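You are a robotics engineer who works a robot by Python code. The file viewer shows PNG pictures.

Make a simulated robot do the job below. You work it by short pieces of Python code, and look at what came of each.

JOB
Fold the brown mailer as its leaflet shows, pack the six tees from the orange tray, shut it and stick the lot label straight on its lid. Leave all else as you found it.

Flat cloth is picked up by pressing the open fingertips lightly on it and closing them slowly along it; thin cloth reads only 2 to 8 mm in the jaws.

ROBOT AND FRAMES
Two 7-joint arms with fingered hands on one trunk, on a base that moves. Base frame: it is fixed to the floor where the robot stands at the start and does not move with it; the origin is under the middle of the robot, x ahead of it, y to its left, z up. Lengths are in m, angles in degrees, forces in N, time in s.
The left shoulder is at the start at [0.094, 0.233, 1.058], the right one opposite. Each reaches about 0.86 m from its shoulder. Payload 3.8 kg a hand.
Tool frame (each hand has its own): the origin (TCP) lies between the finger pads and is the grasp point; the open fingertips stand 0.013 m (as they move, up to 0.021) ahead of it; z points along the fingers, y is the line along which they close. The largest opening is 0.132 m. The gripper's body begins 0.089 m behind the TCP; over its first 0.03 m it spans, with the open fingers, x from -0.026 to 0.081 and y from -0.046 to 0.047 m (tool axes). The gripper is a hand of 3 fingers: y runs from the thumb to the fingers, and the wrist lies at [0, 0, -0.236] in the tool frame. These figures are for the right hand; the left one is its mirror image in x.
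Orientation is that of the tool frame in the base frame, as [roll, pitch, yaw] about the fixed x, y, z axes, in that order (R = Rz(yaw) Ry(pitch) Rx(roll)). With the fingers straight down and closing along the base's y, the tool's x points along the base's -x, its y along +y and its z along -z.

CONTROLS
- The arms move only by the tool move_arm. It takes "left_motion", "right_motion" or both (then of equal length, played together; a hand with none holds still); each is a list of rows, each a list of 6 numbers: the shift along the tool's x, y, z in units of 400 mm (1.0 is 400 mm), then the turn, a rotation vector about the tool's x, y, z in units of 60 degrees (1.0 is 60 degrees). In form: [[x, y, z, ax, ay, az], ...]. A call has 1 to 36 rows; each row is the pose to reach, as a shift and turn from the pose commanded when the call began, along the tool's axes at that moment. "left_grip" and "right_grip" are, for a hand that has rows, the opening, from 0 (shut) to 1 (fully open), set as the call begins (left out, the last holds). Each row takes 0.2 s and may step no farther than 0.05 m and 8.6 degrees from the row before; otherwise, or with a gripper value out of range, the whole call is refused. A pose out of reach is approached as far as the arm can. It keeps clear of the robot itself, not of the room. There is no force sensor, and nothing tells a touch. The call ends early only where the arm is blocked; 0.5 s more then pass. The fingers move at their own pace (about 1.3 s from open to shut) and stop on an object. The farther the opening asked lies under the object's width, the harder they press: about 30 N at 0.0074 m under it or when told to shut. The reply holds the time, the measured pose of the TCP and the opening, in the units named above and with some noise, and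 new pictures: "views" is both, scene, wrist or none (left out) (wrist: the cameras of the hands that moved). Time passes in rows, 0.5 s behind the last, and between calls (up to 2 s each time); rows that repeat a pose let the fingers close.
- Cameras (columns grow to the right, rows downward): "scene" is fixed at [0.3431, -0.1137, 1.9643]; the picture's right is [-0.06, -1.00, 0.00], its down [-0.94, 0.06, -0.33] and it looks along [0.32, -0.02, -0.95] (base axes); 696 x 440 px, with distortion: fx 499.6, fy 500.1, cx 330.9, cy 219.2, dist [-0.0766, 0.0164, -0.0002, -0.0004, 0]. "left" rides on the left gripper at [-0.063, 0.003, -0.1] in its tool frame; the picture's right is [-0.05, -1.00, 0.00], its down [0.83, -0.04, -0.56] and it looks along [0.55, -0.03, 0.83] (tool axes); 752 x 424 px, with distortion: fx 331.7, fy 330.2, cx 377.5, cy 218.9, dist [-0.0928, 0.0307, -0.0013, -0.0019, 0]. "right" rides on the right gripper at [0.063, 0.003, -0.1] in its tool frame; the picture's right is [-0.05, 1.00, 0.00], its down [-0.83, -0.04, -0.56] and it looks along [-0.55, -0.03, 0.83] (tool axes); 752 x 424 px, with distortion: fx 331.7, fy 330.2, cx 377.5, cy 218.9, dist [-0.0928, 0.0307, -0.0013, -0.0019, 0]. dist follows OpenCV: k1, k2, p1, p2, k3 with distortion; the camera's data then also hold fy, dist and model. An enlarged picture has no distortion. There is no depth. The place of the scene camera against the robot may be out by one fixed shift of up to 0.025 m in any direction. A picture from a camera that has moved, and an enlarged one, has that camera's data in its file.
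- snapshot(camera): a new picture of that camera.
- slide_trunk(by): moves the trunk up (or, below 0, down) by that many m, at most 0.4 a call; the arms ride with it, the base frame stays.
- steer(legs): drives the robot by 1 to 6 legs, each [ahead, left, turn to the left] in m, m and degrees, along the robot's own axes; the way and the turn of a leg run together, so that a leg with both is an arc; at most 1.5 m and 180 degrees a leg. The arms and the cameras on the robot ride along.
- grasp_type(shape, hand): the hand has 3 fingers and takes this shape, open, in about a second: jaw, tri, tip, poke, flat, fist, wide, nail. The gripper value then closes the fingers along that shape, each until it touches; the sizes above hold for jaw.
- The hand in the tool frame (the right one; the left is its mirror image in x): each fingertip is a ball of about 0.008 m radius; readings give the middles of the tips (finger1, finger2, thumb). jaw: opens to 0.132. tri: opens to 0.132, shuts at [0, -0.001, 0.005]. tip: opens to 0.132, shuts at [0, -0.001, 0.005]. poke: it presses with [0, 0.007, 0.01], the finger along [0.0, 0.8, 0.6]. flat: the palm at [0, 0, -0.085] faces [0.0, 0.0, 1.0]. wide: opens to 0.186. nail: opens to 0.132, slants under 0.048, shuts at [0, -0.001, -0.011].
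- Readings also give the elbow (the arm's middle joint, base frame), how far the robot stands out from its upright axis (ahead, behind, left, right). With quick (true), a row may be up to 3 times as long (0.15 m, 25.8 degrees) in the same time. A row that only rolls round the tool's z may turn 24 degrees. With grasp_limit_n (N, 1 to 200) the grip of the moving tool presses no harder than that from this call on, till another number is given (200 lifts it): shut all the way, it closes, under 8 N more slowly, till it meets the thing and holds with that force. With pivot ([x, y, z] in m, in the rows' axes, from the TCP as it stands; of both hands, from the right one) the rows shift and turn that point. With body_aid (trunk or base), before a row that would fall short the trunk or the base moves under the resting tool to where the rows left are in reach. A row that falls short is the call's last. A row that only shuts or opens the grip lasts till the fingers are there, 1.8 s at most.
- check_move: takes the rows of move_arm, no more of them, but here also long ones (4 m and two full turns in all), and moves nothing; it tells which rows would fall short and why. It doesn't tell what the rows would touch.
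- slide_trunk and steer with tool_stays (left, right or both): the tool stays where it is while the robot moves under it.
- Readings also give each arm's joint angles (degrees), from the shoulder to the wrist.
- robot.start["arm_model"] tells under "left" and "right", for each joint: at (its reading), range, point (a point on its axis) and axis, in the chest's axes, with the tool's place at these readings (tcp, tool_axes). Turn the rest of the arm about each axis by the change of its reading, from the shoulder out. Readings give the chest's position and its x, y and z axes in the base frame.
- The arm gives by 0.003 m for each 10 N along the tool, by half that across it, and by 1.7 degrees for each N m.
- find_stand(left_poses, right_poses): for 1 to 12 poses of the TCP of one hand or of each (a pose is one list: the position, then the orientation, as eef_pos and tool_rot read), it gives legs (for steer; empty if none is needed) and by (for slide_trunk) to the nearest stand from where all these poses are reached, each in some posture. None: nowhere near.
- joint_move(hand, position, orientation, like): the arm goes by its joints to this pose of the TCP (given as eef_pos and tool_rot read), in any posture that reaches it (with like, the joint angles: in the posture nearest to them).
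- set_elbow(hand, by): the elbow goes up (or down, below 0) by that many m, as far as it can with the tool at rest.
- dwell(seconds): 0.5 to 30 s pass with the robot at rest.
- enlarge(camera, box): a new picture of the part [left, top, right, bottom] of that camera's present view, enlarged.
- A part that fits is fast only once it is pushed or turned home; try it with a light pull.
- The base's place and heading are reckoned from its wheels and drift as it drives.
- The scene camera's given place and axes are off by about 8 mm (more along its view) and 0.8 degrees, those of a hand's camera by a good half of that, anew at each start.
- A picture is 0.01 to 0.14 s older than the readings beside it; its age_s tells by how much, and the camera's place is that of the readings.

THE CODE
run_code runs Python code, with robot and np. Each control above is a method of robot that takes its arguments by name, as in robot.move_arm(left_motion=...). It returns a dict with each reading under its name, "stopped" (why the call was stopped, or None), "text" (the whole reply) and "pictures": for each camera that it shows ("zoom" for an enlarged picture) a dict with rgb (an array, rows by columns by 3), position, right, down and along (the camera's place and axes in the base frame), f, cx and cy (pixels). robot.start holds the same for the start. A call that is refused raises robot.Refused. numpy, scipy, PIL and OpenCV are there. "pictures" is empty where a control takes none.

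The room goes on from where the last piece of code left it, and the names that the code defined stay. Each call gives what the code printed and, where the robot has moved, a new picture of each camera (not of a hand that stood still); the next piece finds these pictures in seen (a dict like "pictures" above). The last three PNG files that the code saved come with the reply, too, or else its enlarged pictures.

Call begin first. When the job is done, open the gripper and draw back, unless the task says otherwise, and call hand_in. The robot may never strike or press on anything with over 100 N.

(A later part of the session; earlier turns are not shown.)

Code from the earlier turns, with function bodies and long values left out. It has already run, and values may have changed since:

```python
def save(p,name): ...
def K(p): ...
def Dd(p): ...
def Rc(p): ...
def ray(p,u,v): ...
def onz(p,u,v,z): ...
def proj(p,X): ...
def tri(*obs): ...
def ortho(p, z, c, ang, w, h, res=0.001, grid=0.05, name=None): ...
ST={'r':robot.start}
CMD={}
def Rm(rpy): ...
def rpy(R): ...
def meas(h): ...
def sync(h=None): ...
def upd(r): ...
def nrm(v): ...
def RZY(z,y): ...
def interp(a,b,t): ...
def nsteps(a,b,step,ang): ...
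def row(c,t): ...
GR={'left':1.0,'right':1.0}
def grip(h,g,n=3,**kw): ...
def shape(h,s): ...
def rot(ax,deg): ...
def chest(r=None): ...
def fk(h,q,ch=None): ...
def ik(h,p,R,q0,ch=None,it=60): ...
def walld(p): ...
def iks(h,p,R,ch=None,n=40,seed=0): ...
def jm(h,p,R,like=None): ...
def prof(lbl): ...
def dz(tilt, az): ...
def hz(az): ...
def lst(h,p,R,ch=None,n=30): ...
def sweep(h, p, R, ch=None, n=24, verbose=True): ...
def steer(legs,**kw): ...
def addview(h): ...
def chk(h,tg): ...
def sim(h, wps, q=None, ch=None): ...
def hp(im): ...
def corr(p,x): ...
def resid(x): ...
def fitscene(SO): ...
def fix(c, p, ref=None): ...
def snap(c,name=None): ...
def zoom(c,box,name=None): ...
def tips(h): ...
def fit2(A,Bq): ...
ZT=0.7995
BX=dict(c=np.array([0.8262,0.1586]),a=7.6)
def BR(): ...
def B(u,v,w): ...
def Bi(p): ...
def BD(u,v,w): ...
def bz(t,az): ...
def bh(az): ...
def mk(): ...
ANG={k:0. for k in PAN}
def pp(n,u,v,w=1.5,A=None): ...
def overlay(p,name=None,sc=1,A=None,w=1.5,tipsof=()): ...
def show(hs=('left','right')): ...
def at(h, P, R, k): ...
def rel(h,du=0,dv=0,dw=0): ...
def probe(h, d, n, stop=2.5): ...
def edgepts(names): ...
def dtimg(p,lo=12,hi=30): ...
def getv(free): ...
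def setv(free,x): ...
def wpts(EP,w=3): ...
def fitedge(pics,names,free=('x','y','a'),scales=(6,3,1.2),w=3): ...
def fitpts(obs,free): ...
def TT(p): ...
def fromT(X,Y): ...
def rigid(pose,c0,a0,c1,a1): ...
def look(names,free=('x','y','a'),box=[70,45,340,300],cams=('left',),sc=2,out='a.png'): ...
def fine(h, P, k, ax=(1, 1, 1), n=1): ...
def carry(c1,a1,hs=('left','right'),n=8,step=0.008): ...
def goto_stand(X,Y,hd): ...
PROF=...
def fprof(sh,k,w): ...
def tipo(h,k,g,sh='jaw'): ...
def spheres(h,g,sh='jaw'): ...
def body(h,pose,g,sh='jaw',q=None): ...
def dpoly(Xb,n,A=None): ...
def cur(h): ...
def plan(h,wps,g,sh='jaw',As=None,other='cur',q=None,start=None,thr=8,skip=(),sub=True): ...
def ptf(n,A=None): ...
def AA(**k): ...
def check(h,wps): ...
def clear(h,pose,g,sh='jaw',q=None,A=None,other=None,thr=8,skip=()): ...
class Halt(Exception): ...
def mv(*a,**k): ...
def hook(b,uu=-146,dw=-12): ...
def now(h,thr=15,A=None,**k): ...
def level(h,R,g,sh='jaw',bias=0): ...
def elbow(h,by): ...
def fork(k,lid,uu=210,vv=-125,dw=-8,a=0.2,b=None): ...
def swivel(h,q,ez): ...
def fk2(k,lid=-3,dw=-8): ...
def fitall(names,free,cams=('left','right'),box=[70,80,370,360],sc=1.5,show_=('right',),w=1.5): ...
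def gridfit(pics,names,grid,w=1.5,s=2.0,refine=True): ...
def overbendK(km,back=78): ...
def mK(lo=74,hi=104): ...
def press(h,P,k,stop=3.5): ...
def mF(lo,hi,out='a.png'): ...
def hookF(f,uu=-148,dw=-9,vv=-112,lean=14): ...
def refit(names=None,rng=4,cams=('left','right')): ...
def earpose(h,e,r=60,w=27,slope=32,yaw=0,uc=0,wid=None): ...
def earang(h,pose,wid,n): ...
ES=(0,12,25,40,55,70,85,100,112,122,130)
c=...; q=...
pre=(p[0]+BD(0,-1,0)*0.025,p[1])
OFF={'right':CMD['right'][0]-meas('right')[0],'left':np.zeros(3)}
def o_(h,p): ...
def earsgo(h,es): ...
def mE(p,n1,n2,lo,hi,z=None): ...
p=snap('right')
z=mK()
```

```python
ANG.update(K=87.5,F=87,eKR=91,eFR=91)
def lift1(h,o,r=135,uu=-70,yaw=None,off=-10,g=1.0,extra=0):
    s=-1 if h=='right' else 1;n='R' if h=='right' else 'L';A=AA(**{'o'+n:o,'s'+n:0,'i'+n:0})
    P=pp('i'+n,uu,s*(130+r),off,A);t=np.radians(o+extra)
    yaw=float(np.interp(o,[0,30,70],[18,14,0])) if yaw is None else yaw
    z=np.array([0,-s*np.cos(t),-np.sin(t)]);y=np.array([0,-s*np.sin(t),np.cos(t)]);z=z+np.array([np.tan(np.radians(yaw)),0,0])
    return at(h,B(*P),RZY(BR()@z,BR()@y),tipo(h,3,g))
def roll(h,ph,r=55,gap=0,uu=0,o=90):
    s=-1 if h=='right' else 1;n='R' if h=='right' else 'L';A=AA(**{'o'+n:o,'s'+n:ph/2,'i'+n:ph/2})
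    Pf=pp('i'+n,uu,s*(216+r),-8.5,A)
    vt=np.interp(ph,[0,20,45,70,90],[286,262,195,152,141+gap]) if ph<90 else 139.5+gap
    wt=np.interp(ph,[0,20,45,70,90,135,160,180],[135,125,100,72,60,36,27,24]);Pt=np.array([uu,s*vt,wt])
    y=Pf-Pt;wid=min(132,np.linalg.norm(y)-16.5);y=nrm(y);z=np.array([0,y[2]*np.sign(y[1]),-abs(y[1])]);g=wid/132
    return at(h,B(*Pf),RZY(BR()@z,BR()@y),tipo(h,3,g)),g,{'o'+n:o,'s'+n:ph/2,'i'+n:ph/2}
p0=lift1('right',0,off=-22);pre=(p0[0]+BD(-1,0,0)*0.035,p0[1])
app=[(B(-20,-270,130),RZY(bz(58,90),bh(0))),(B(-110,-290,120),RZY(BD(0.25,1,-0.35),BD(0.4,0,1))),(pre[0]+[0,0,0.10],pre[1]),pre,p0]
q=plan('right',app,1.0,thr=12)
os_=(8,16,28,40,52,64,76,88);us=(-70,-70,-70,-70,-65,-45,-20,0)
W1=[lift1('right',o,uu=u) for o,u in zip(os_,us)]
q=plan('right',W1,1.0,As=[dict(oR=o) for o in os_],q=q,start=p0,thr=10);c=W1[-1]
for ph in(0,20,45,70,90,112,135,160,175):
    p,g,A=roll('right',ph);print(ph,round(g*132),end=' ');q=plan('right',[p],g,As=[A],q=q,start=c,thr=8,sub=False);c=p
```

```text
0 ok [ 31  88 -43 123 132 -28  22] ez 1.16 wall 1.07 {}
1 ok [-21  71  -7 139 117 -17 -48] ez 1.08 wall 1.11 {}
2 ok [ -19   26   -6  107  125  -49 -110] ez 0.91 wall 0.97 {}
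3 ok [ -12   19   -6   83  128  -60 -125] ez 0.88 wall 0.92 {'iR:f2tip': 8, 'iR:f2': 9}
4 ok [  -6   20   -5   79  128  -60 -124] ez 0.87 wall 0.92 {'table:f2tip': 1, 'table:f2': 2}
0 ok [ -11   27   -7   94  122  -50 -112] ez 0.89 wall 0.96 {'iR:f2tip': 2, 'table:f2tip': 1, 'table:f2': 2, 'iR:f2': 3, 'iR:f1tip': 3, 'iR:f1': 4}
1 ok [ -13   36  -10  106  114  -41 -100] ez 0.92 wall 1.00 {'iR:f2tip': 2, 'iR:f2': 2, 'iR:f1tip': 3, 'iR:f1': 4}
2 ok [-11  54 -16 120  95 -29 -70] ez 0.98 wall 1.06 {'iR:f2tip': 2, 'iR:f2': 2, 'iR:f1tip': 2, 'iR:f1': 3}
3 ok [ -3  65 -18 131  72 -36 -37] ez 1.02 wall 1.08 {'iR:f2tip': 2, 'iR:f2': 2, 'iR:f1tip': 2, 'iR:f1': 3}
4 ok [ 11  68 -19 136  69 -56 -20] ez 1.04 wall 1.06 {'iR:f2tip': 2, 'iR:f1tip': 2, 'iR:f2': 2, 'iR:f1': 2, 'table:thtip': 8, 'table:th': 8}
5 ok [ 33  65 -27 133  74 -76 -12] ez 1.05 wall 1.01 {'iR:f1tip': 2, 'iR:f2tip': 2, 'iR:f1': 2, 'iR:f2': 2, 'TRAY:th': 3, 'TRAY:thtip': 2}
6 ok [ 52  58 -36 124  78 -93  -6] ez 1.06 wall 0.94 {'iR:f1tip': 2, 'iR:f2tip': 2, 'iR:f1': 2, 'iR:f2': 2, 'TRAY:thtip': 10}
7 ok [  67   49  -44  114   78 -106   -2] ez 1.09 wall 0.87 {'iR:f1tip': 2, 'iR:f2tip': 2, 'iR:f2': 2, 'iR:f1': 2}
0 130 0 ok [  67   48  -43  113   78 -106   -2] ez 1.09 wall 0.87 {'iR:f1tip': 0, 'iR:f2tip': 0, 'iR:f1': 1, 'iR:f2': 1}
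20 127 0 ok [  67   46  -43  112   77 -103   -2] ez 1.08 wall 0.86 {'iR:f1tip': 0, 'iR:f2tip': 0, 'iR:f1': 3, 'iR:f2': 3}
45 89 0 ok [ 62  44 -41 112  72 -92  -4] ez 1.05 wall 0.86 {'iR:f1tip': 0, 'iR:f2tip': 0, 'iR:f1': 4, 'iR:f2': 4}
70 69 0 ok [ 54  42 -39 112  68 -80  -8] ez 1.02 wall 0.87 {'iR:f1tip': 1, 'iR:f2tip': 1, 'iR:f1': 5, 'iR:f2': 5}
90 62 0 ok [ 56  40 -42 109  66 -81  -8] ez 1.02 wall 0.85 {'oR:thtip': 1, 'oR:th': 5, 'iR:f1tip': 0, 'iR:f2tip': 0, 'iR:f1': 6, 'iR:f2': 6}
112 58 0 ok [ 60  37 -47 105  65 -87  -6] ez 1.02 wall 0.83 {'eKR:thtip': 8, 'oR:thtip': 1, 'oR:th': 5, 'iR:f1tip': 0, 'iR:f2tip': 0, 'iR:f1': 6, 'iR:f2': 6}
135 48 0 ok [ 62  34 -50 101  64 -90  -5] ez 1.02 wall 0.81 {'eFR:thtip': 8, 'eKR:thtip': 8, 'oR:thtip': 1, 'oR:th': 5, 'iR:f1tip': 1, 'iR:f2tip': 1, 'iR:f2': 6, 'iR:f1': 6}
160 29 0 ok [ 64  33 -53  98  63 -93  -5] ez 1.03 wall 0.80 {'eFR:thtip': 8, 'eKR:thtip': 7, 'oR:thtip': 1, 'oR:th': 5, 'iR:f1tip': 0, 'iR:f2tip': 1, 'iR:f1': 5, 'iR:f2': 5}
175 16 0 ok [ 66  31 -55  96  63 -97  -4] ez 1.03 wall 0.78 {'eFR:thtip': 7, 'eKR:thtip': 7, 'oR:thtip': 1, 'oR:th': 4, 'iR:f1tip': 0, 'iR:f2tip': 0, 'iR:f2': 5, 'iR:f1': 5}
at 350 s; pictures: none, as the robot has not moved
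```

```python
p0=lift1('right',0,off=-24,uu=-74);pre=(p0[0]+BD(-1,0,0)*0.035,p0[1])
app=[(B(-20,-270,130),RZY(bz(58,90),bh(0))),(B(-110,-290,120),RZY(BD(0.25,1,-0.35),BD(0.4,0,1))),(pre[0]+[0,0,0.10],pre[1]),pre]
check('right',app+[p0])
mv(right=app[0]);shape('right','jaw')
mv(right=app[1:3],hold=1);print(now('right',20))
```

```text
every row is in reach
right fingertips at the last pose, as now bent (base frame): [[0.52, -0.078, 0.73], [0.541, -0.091, 0.731], [0.53, -0.085, 0.67]]
right B [ -20.7 -269.6  129.8] w 0.0424 err [-0.7  0.4 -0.2] 0.3deg elb z 1.158 wall 1.06 q [ 31  89 -43 123 133 -28  22] tips [[8.7, -259.1, 137.2], [9.0, -272.0, 116.7], [-51.9, -266.1, 127.6]]
right B [-109.5 -268.8    0.9] w 0.1311 err [ 1.   1.  -1.1] 0.2deg elb z 0.906 wall 0.96 q [ -19   25   -6  107  125  -50 -110] tips [[-119.4, -260.5, 74.8], [-96.0, -267.3, 75.4], [-108.2, -265.0, -74.4]]
{}
at 356 s; pictures: scene, right
```

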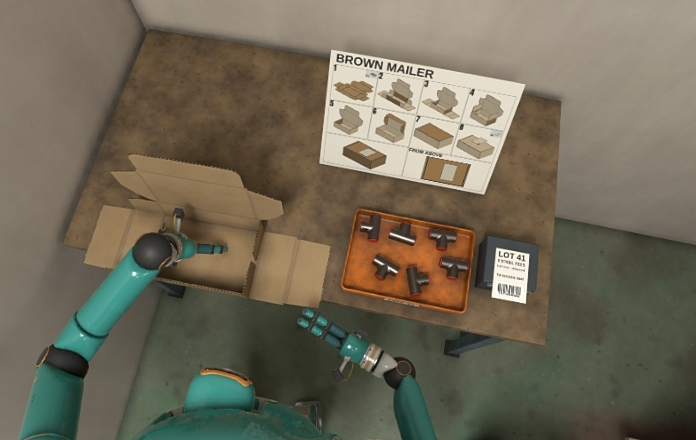

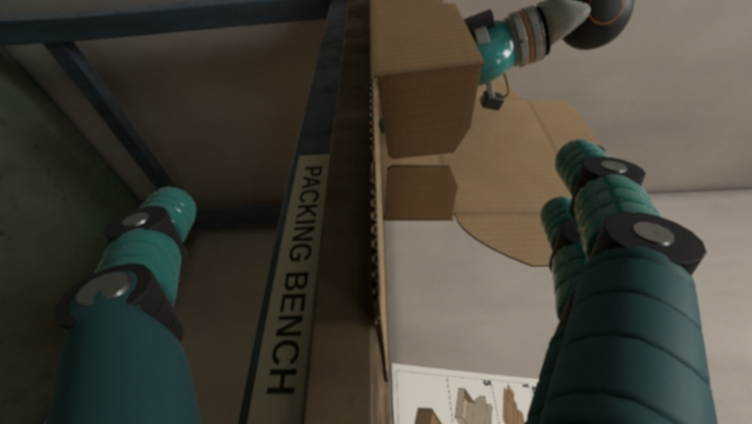

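```python
mv(right=pre,hold=1);OFF['right']=CMD['right'][0]-meas('right')[0]
mv(right=o_('right',p0),step=0.012,hold=1);overlay(snap('right'),'c.png')
mv(right=[o_('right',lift1('right',o,uu=-74)) for o in(0,6,12,20,30)],step=0.012,ang=4,hold=1)
ANG.update(oR=28,sR=0,iR=0)
z=zoom('scene',[130,150,370,350]);p=snap('right');gridfit([z,p],['oR','iR'],dict(oR=np.arange(14,36,2.),sR=np.arange(-4,20,3.)));overlay(z,'a.png',1.5);overlay(p,'b.png');
```

```text
right B [-112.4 -267.   -97.4] w 0.1311 err [-1.8  2.7  0.6] 0.4deg elb z 0.877 wall 0.92 q [ -12   18   -5   82  127  -61 -126] tips [[-122.5, -258.9, -23.5], [-99.1, -265.8, -22.8], [-110.8, -263.1, -172.7]]
right B [ -73.5 -270.9 -100. ] w 0.1311 err [ 0.2  1.6 -1.4] 0.3deg elb z 0.871 wall 0.92 q [  -6   19   -5   77  129  -61 -125] tips [[-83.4, -262.7, -26.1], [-60.0, -269.6, -25.5], [-72.1, -267.0, -175.3]]
right B [ -72.4 -295.6   -3.4] w 0.1309 err [ 1.   1.  -0.2] 0.3deg elb z 0.995 wall 1.07 q [-10  57 -16 122  91 -28 -65] tips [[-82.8, -252.1, 56.9], [-58.8, -257.0, 59.8], [-71.5, -329.8, -70.6]]
fit {'oR': 20.8, 'sR': 15.0} inliers 202 of 277
at 362 s; pictures: scene, right, c.png, a.png, b.png
```

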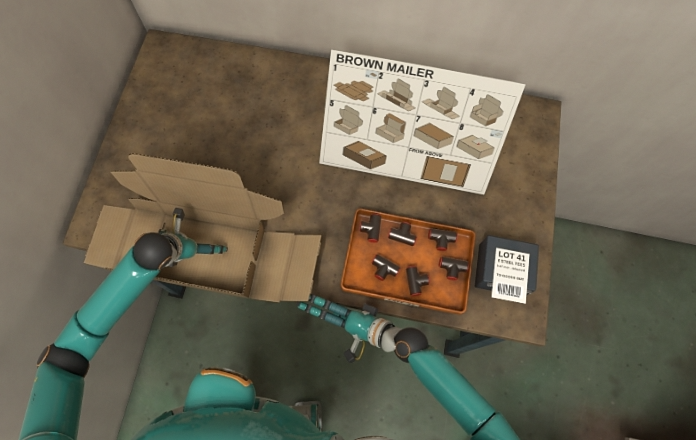

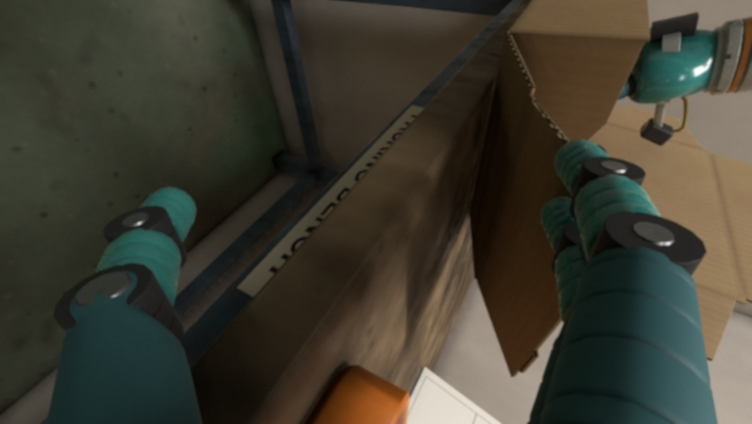

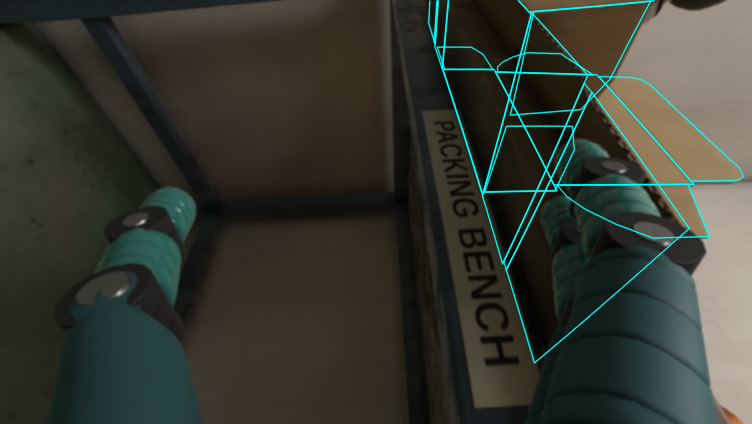

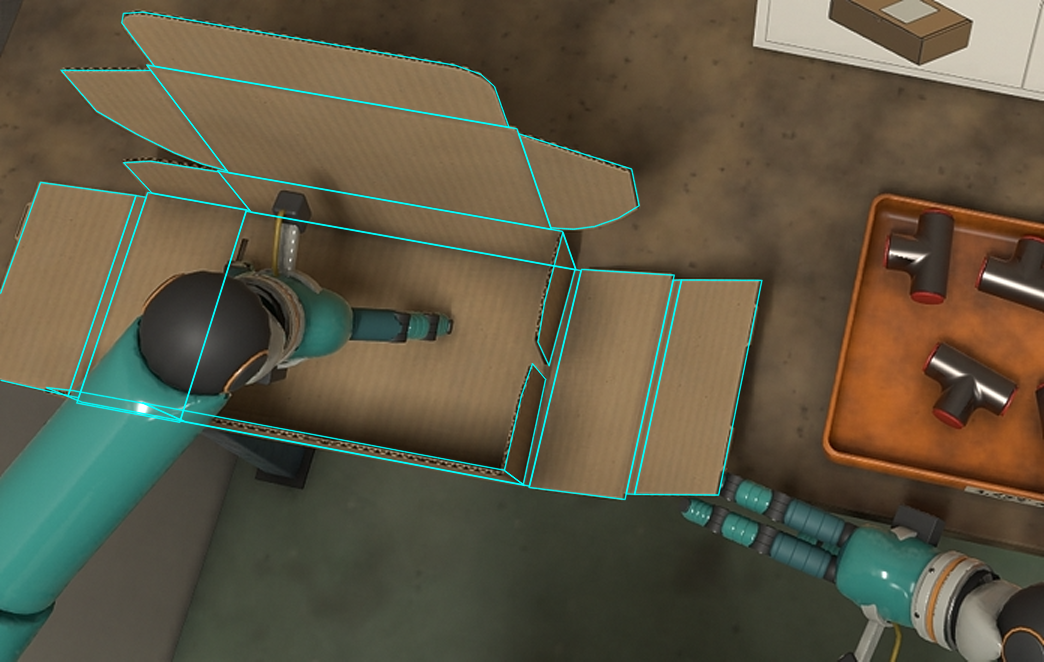

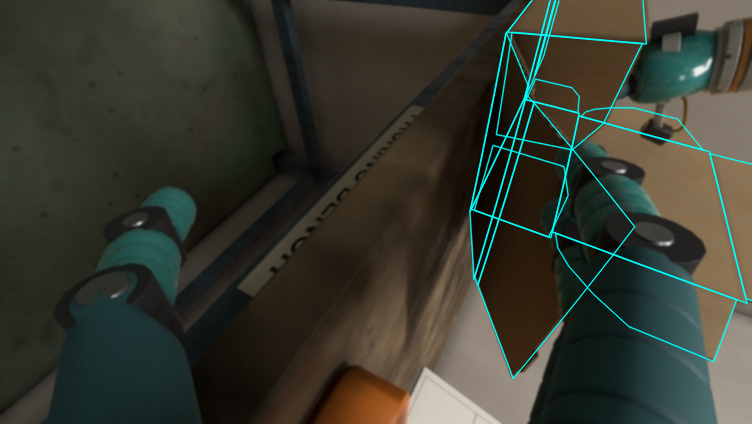

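```python
def lift2(h,o,ph,uu,t,g=1.0,r=50,yaw=0):
    s=-1 if h=='right' else 1;n='R' if h=='right' else 'L';A={'o'+n:o,'s'+n:ph/2,'i'+n:ph/2}
    P=pp('i'+n,uu,s*(216+r),-9,AA(**A));t=np.radians(t)
    z=np.array([np.tan(np.radians(yaw)),-s*np.cos(t),-np.sin(t)]);y=np.array([0,-s*np.sin(t),np.cos(t)])
    return at(h,B(*P),RZY(BR()@z,BR()@y),tipo(h,3,g)),A
L2=[lift2('right',*a,yaw=y) for a,y in(((30,19,-72,36),14),((42,22,-70,44),11),((55,25,-60,52),6),((68,28,-35,60),0),((80,31,-12,66),0),((90,35,0,70),0))]
plan('right',[l[0] for l in L2],1.0,As=[l[1] for l in L2],thr=10)
mv(right=[o_('right',l[0]) for l in L2],step=0.012,ang=4,hold=1)
ANG.update(L2[-1][1])
def mS(n,o=(76,94),ph=(10,60),cam='right',box=[130,150,370,350]):
    z=zoom('scene',box);p=snap(cam);best=None
    gridfit([z,p],['o'+n,'i'+n,'s'+n],{'o'+n:np.arange(o[0],o[1],2.),'s'+n:np.arange(ph[0]/2-10,ph[1]/2+10,8.),'i'+n:np.arange(ph[0]/2-10,ph[1]/2+10,4.)});overlay(z,'a.png',1.5);overlay(p,'b.png');return z,p
mS('R');
```

```text
0 ok [ -8  62 -16 130  72 -31 -41] ez 1.01 wall 1.08 {'iR:f2tip': 0, 'iR:f2': 1, 'iR:f1tip': 1, 'iR:f1': 3}
1 ok [  1  63 -15 137  64 -47 -25] ez 1.01 wall 1.07 {'iR:f2tip': 1, 'iR:f1tip': 1, 'iR:f2': 3, 'iR:f1': 4}
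2 ok [ 18  64 -20 137  68 -63 -16] ez 1.02 wall 1.04 {'iR:f1tip': 0, 'iR:f2tip': 1, 'iR:f1': 3, 'iR:f2': 4, 'table:thtip': 9}
3 ok [ 37  59 -27 128  76 -77 -13] ez 1.03 wall 0.98 {'iR:f1tip': 0, 'iR:f2tip': 1, 'iR:f1': 3, 'iR:f2': 4}
4 ok [ 49  54 -33 122  75 -86  -9] ez 1.04 wall 0.94 {'iR:f2tip': 1, 'iR:f1tip': 1, 'iR:f1': 5, 'iR:f2': 5}
5 ok [ 56  49 -37 116  74 -90  -7] ez 1.04 wall 0.90 {'iR:f1tip': 1, 'iR:f2tip': 1, 'iR:f1': 5, 'iR:f2': 5}
right B [   1.3 -181.2  111.6] w 0.1305 err [-0.5  0.3 -1.3] 0.4deg elb z 1.043 wall 0.90 q [ 55  49 -38 116  74 -89  -8] tips [[-11.4, -111.5, 130.0], [13.5, -109.8, 132.1], [1.8, -250.6, 82.1]]
fit {'oR': 87.6, 'sR': -32.3, 'iR': 41.8} inliers 87 of 339
at 367 s; pictures: scene, right, a.png, b.png
```

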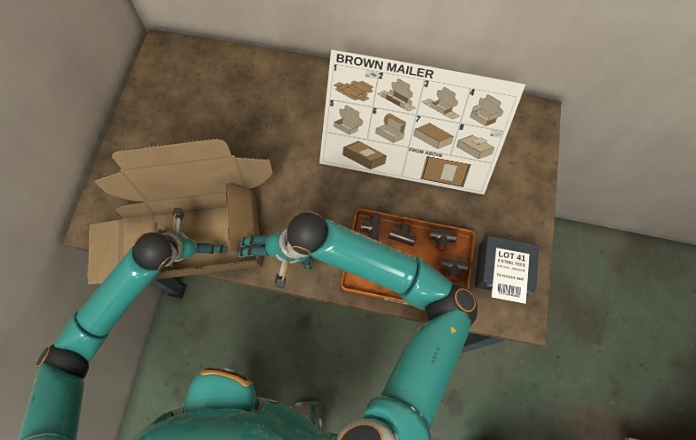

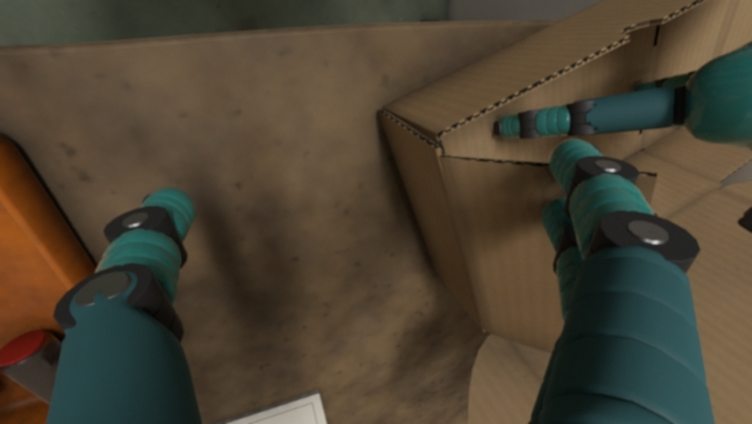

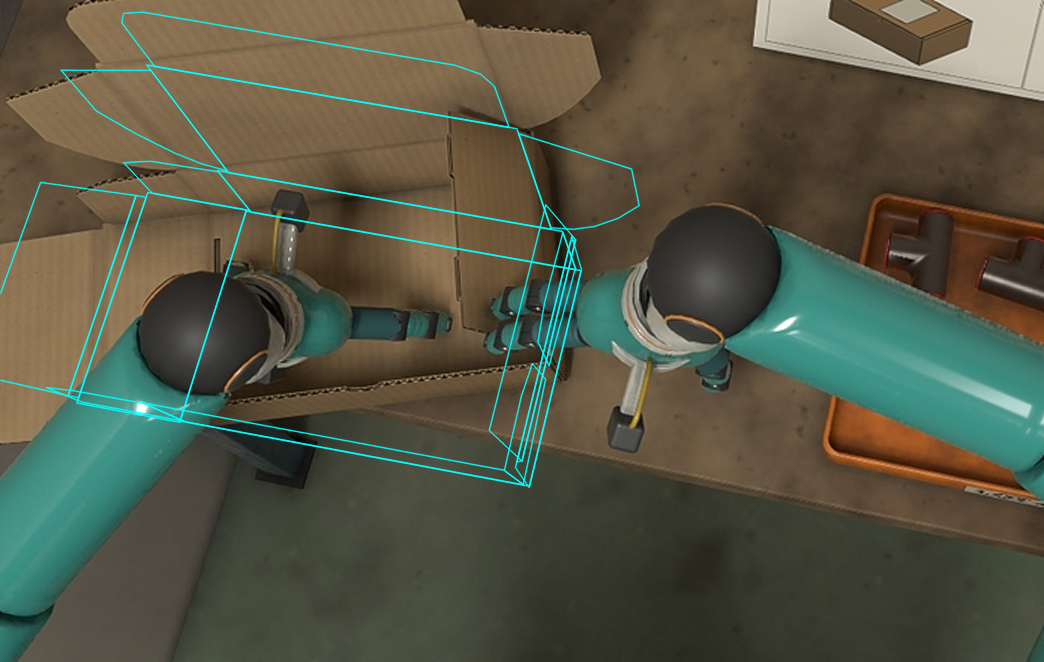

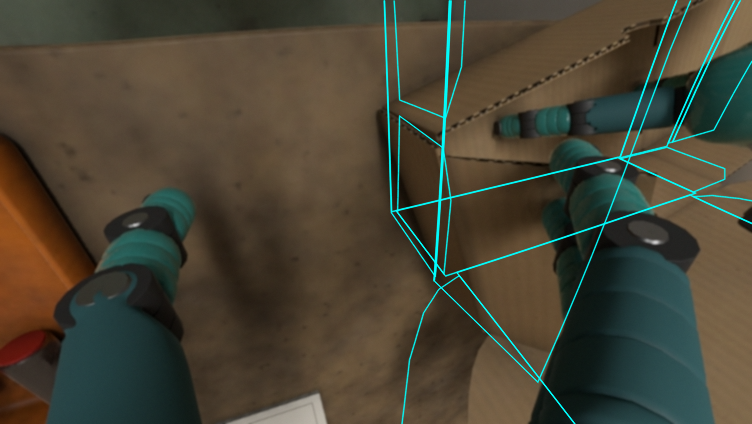

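```python
z=zoom('scene',[70,80,370,360]);p=snap('right');Lp=snap('left')
ANG.update(oR=88,sR=16,iR=16)
gridfit([z,Lp],['slots','iL','oL','tuck','wL','wR','eKL'],dict(x=np.arange(690,740,5.),y=np.arange(150,185,5.),a=np.arange(-2,10,1.5)),w=2.5,s=3)
gridfit([z],['tuck','wL','wR','eKL'],dict(K=np.arange(80,96,2.),lid=np.arange(-4,4,2.)))
gridfit([z,p],['F','eFL'],dict(F=np.arange(80,96,2.)))
gridfit([z,p],['oR','iR','sR'],dict(oR=np.arange(80,94,2.),sR=np.arange(5,45,8.),iR=np.arange(0,40,4.)))
overlay(z,'a.png',1.5);overlay(p,'b.png');overlay(Lp,'c.png');show();print(TT(BX['c']),TT(B(76,294,0)),now('left',15))
```

```text
fit {'x': 703.5, 'y': 153.0, 'a': 3.2} inliers 363 of 506
fit {'K': 87.6, 'lid': -0.5} inliers 237 of 259
fit {'F': 88.0} inliers 105 of 177
fit {'oR': 90.8, 'sR': -22.0, 'iR': 62.7} inliers 223 of 395
left B [-6.1 32.6 17.5] w 0.1319 err [-0.6  0.7  4.6] 0.8deg elb z 0.948 wall 0.18 q [ 47  25 -34 100  31 -96 122] tips [[27.4, 99.2, 18.8], [6.6, 105.8, 10.7], [-26.9, -39.8, 12.4]]
right B [ -89.8 -171.4  111.6] w 0.1305 err [-0.4  0.5 -1.3] 0.4deg elb z 1.043 wall 0.90 q [ 55  49 -38 116  74 -89  -8] tips [[-80.8, -101.1, 130.0], [-56.5, -107.1, 132.1], [-110.3, -237.7, 82.1]]
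[ 0.08  -0.348] [ 0.059 -0.045] {'base:f2tip': 0, 'base:thtip': 1, 'base:f2': 4, 'base:th': 6, 'base:f1tip': 8, 'base:f1': 13, 'table:f2tip': 3, 'table:thtip': 4, 'table:f2': 7, 'table:th': 9, 'table:f1tip': 11}
at 367 s; pictures: a.png, b.png, c.png
```

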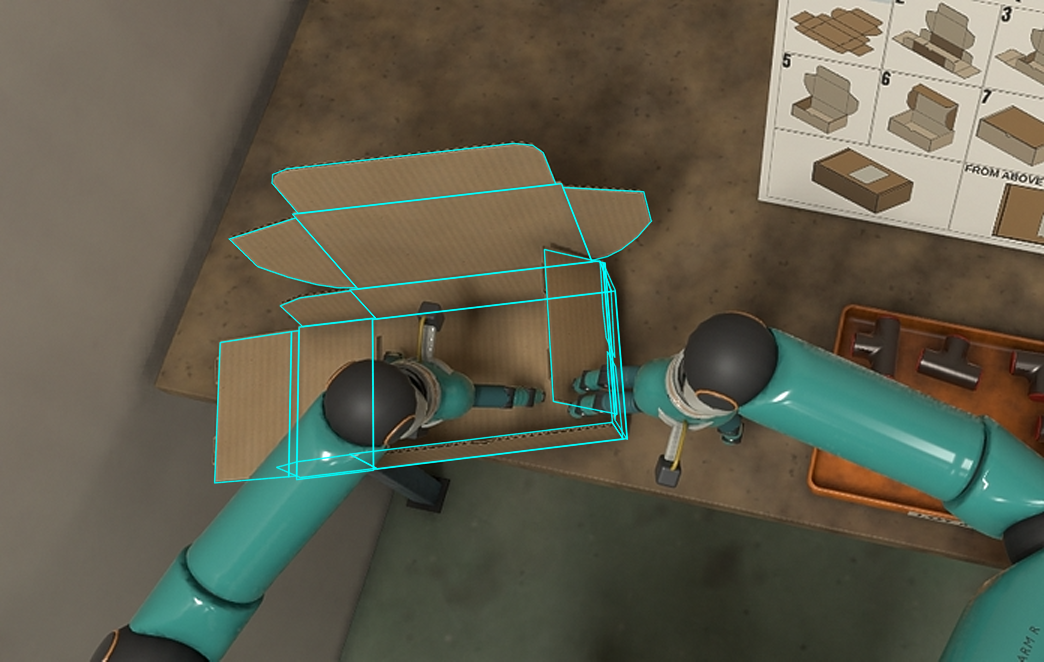

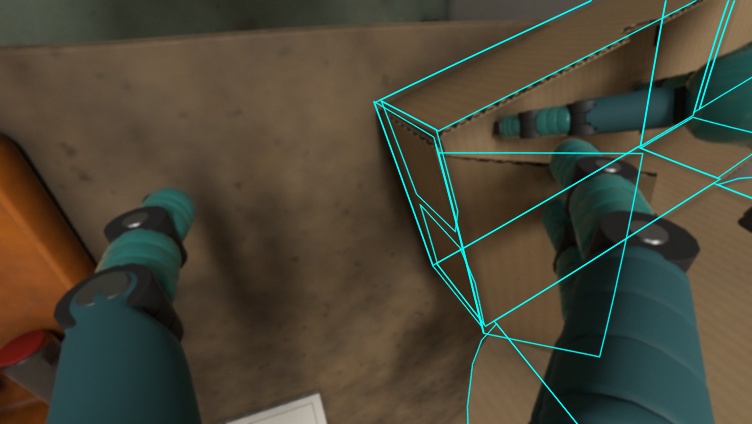

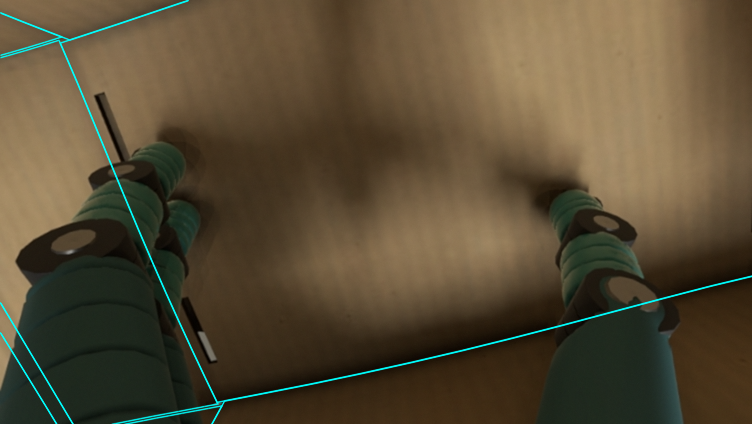

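```python
mv(left=rel('left',0,0,-3),quiet=True)
p,A=lift2('right',90,36,0,70);Rq=rot([0,0,1],14)@p[1];f2=tipo('right',1,1.0)
w=[at('right',B(-56.5,-110,132),Rq,f2),at('right',B(12,-110,132),Rq,f2),p]
plan('right',w,1.0,thr=10)
mv(right=[o_('right',x) for x in w],step=0.012,ang=4,hold=1)
def refit(names,rng=3,cams=('left','right'),w=2.5):
    z=zoom('scene',[70,80,370,360]);ps=[snap(c) for c in cams];x,y,a=getv(('x','y','a'))
    gridfit([z]+ps,names,dict(x=x+np.arange(-rng,rng+1)*3.,y=y+np.arange(-2,3)*3.,a=a+np.arange(-rng,rng+1)*1.),w=w);return z,ps
NL=['slots','iL','oL','tuck','wL','wR','eKL','F']
z,ps=refit(NL);ANG.update(oR=90,sR=18,iR=18);overlay(z,'a.png',1.5);overlay(ps[1],'b.png');
```

```text
0 ok [ 63  46 -40  96  85 -93 -50] ez 1.06 wall 0.87 {'iR:f1tip': -1, 'iR:f2tip': 2, 'iR:f1': 4, 'iR:f2': 7}
1 ok [ 70  40 -42  76  84 -93 -61] ez 1.08 wall 0.82 {'iR:f2tip': 4, 'iR:f1tip': 8, 'iR:f2': 9}
2 ok [ 66  43 -41  87  81 -90 -42] ez 1.07 wall 0.85 {'iR:f2tip': 3, 'iR:f1tip': 3, 'iR:f2': 8, 'iR:f1': 8}
right B [   3.3 -181.2  113.3] w 0.1312 err [ 2.4 -0.1  0.8] 0.5deg elb z 1.069 wall 0.85 q [ 66  43 -40  87  81 -90 -43] tips [[-8.5, -109.3, 134.6], [14.3, -110.9, 133.2], [3.9, -250.5, 83.7]]
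fit {'x': 703.5, 'y': 153.2, 'a': 3.0} inliers 457 of 807
at 372 s; pictures: scene, right, a.png, b.png
```

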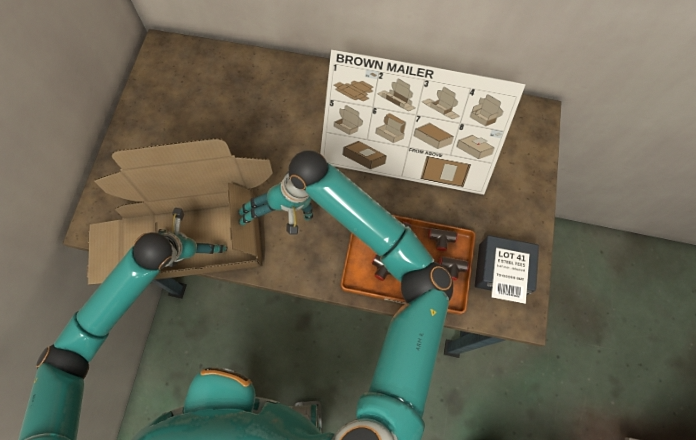

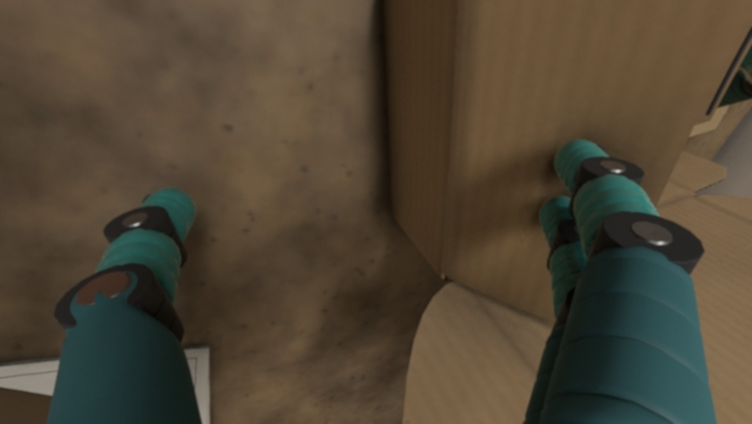

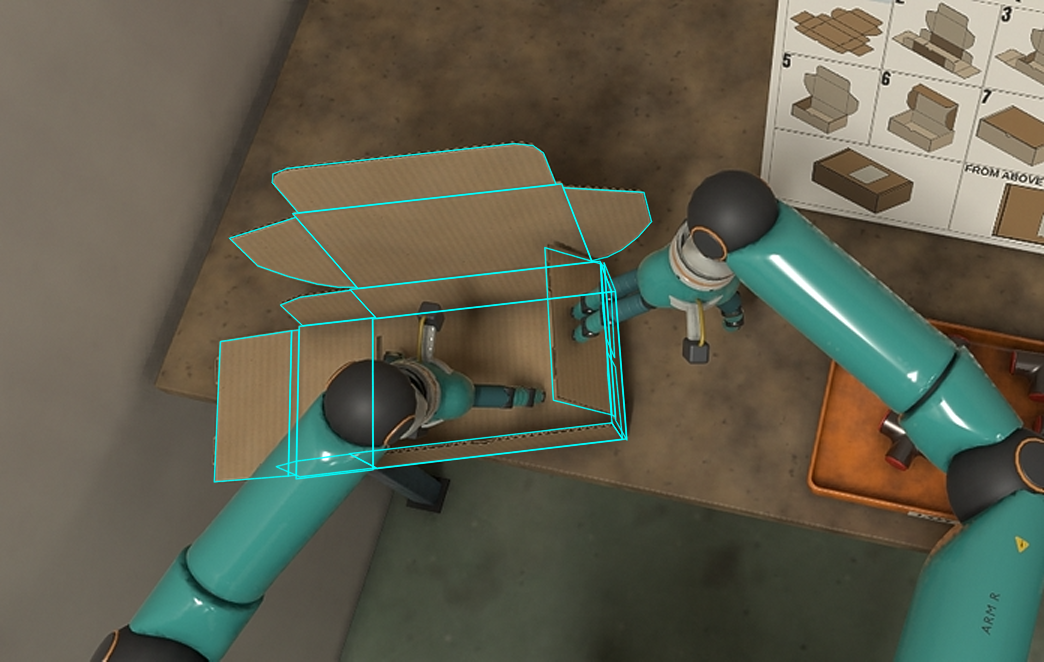

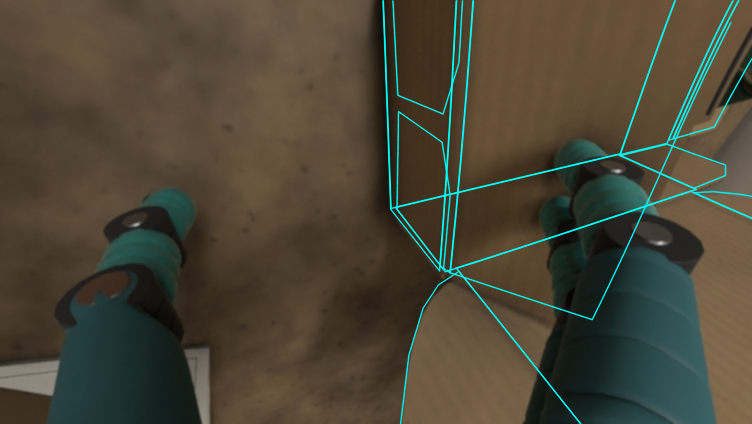

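```python
def rollplan(h,phs,**k):
    q=None;c=None
    for ph in phs:
        p,g,A=roll(h,ph,**k);print(ph,round(g*132),end=' ');q=plan(h,[p],g,As=[A],q=q,start=c,thr=6,sub=False);c=p
def rollgo(h,phs,**k):
    for ph in phs:
        p,g,A=roll(h,ph,**k);mv(**{h:o_(h,p),h[0]+'g':g},step=0.01,ang=4,quiet=True);ANG.update(A)
    show((h,))
rollplan('right',(45,70,90,112,135,160,178),gap=1)
rollgo('right',(45,57,70,80,90,101,112),gap=1)
z,ps=refit(NL,rng=2);overlay(z,'a.png',1.5);overlay(ps[1],'b.png');overlay(ps[0],'c.png');
```

```text
45 89 0 ok [ 69  39 -42  87  79 -92 -37] ez 1.07 wall 0.82 {'iR:f1tip': 1, 'iR:f2tip': 1, 'iR:f1': 4, 'iR:f2': 4}
70 69 0 ok [ 63  37 -39  85  81 -83 -42] ez 1.04 wall 0.82 {'iR:f1tip': 1, 'iR:f2tip': 1, 'iR:f1': 5, 'iR:f2': 5}
90 63 0 ok [ 64  35 -42  84  78 -83 -41] ez 1.04 wall 0.81 {'oR:thtip': 2, 'iR:f1tip': 0, 'iR:f2tip': 0, 'iR:f1': 6, 'iR:f2': 6}
112 59 0 ok [ 67  33 -46  82  74 -86 -38] ez 1.05 wall 0.79 {'oR:thtip': 2, 'oR:th': 6, 'iR:f1tip': 0, 'iR:f2tip': 0, 'iR:f1': 6, 'iR:f2': 6}
135 49 0 ok [ 69  31 -50  80  71 -88 -36] ez 1.05 wall 0.78 {'oR:thtip': 2, 'oR:th': 6, 'iR:f1tip': 1, 'iR:f2tip': 1, 'iR:f1': 6, 'iR:f2': 6}
160 30 0 ok [ 71  29 -53  77  68 -90 -35] ez 1.05 wall 0.76 {'oR:thtip': 2, 'oR:th': 6, 'iR:f1tip': 0, 'iR:f2tip': 0, 'iR:f1': 5, 'iR:f2': 5}
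178 14 0 ok [ 72  28 -56  76  66 -93 -34] ez 1.06 wall 0.75 {'eFR:f1tip': 5, 'eKR:f2tip': 5, 'oR:thtip': 2, 'oR:th': 5, 'iR:f1tip': 0, 'iR:f2tip': 0, 'iR:f1': 5, 'iR:f2': 5}
right B [   1.  -108.1   65.6] w 0.058 err [0.1 1.  0.9] 0.5deg elb z 1.046 wall 0.79 q [ 67  33 -46  82  74 -86 -39] tips [[-10.5, -70.7, 73.0], [12.3, -71.7, 73.2], [1.1, -142.5, 49.0]]
fit {'x': 703.1, 'y': 152.4, 'a': 2.9} inliers 464 of 823
at 378 s; pictures: scene, right, a.png, b.png, c.png
```

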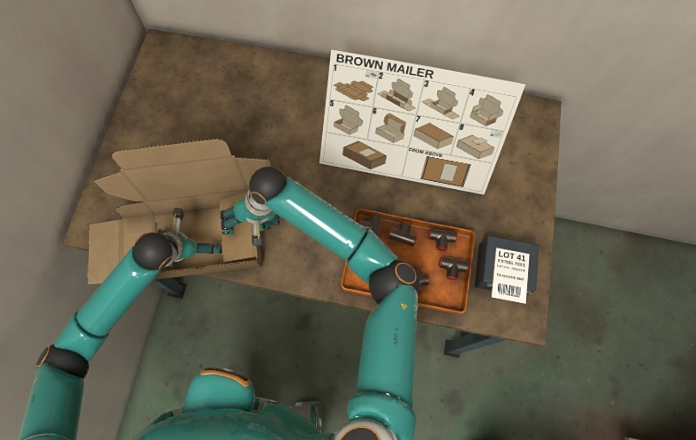

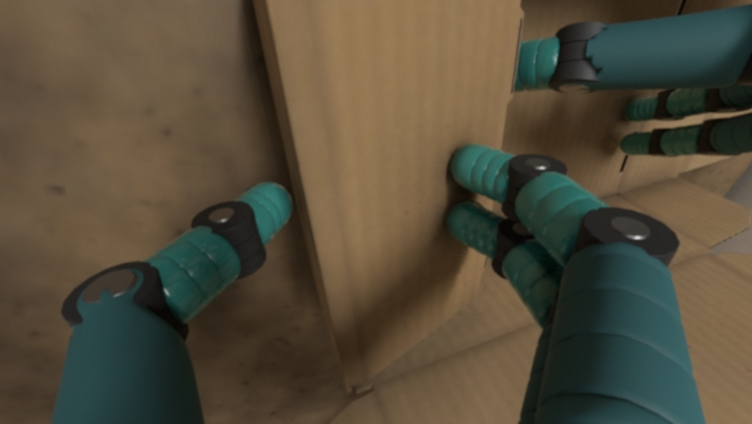

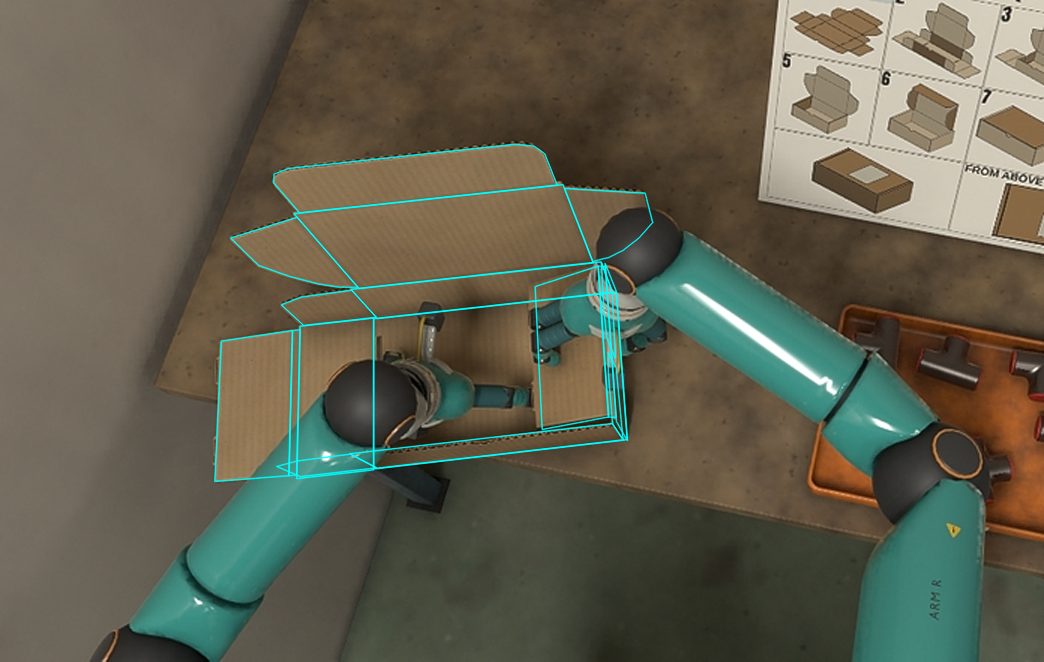

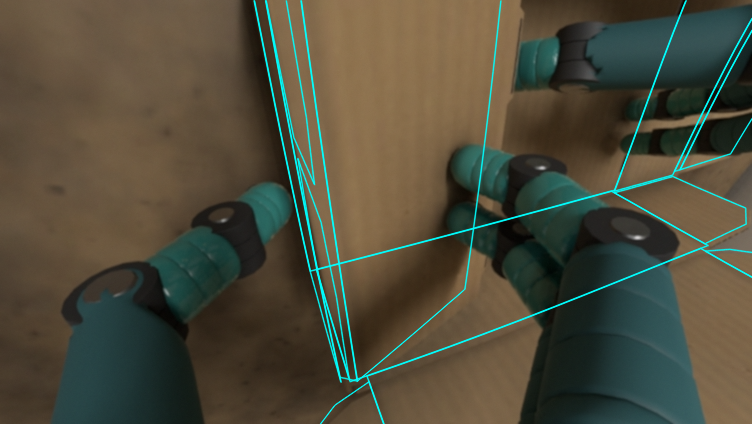

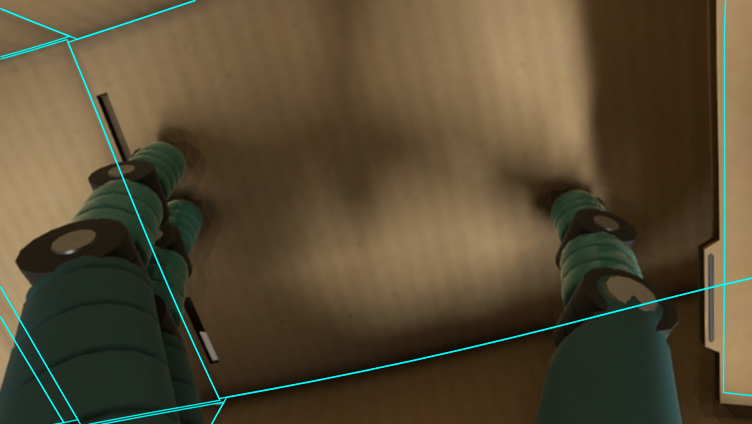

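```python
rollgo('right',(123,135,146,156,165),gap=0.5)
p=snap('right');overlay(p,'b.png');Lp=snap('left');zoom('right',[300,0,752,424],'c.png');zoom('scene',[200,190,290,275],'a.png');
```

```text
right B [   2.8 -120.6   32.1] w 0.0278 err [ 1.9  1.8 -0.4] 0.4deg elb z 1.053 wall 0.76 q [ 71  29 -53  77  67 -91 -36] tips [[-9.4, -99.6, 29.9], [15.5, -99.9, 29.4], [3.3, -136.5, 29.6]]
at 382 s; pictures: scene, right, b.png, c.png, a.png
```

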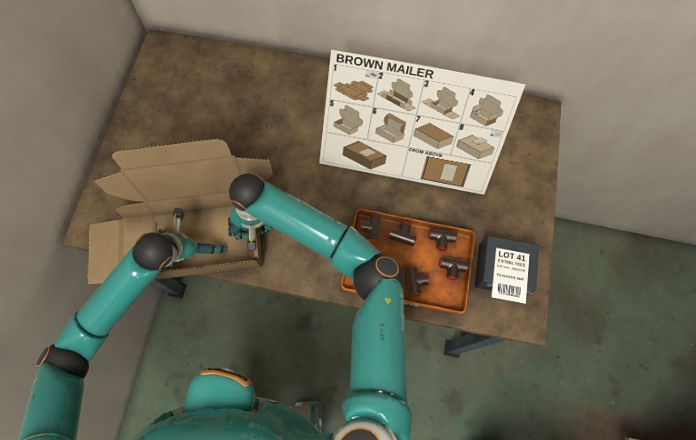

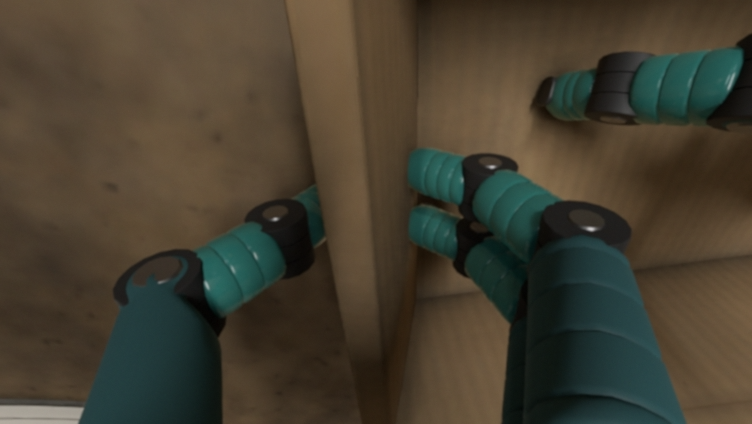

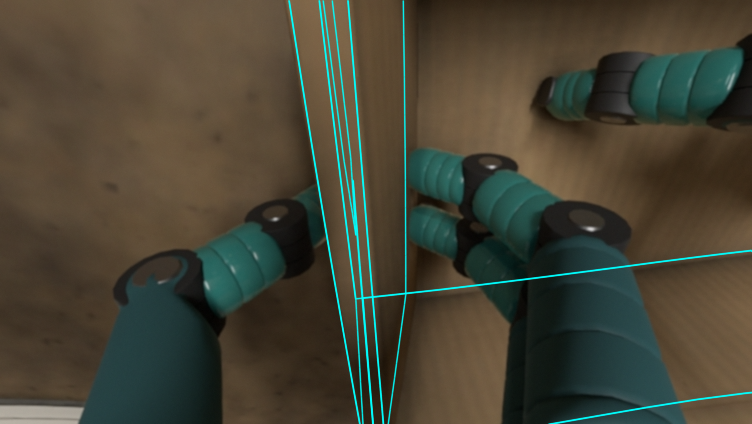

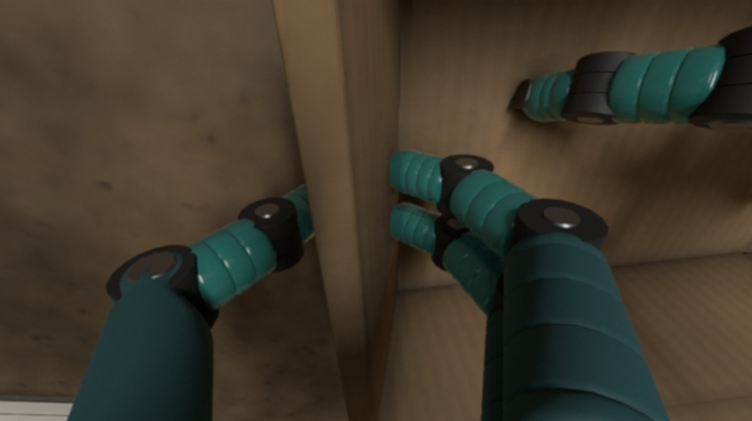

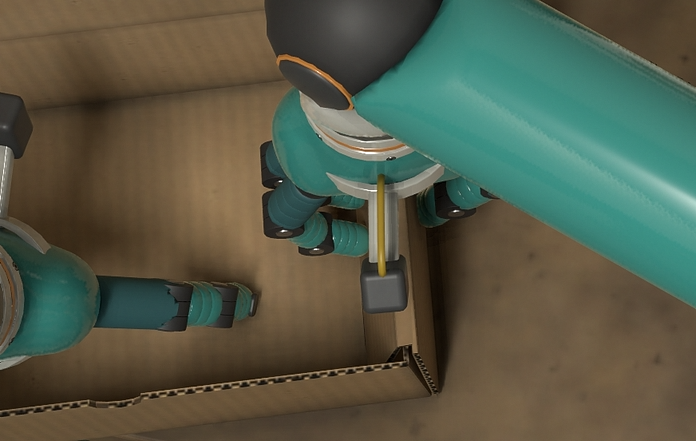

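```python
rollgo('right',(172,178),gap=0.5)
p,g,A=roll('right',180,gap=0.5)
mv(right=o_('right',p),rg=0.03,hold=5);print(ST['r']['right_fingertips'])
zoom('right',[250,0,500,424],'c.png')
mv(right=rel('right',0,6,0),rg=0.33,hold=5)
ANG.update(oR=90,sR=90,iR=90);p=snap('right');overlay(p,'b.png');zoom('scene',[200,190,290,275],'a.png');
```

```text
right B [   2.9 -120.4   33. ] w 0.0258 err [2.  7.7 3.9] 1.5deg elb z 1.056 wall 0.75 q [ 72  28 -55  76  66 -92 -35] tips [[-9.2, -99.4, 29.8], [15.7, -99.8, 29.5], [2.9, -135.9, 29.4]]
right B [   2.5 -123.1   33.4] w 0.0262 err [1.6 5.9 4.7] 1.4deg elb z 1.058 wall 0.75 q [ 72  28 -55  76  66 -92 -35] tips [[-9.7, -103.9, 31.7], [14.4, -103.0, 32.0], [2.2, -137.8, 31.4]]
[[0.0121, 0.0192, 0.0024], [-0.012, 0.02, 0.0023], [0.0004, -0.0147, 0.0014]]
right B [   2.  -122.1   29.6] w 0.0442 err [1.1 0.9 0.9] 0.5deg elb z 1.058 wall 0.75 q [ 72  27 -55  75  65 -93 -34] tips [[-9.8, -91.6, 24.3], [13.7, -92.0, 24.9], [2.5, -152.7, 24.4]]
at 387 s; pictures: scene, right, c.png, b.png, a.png
```

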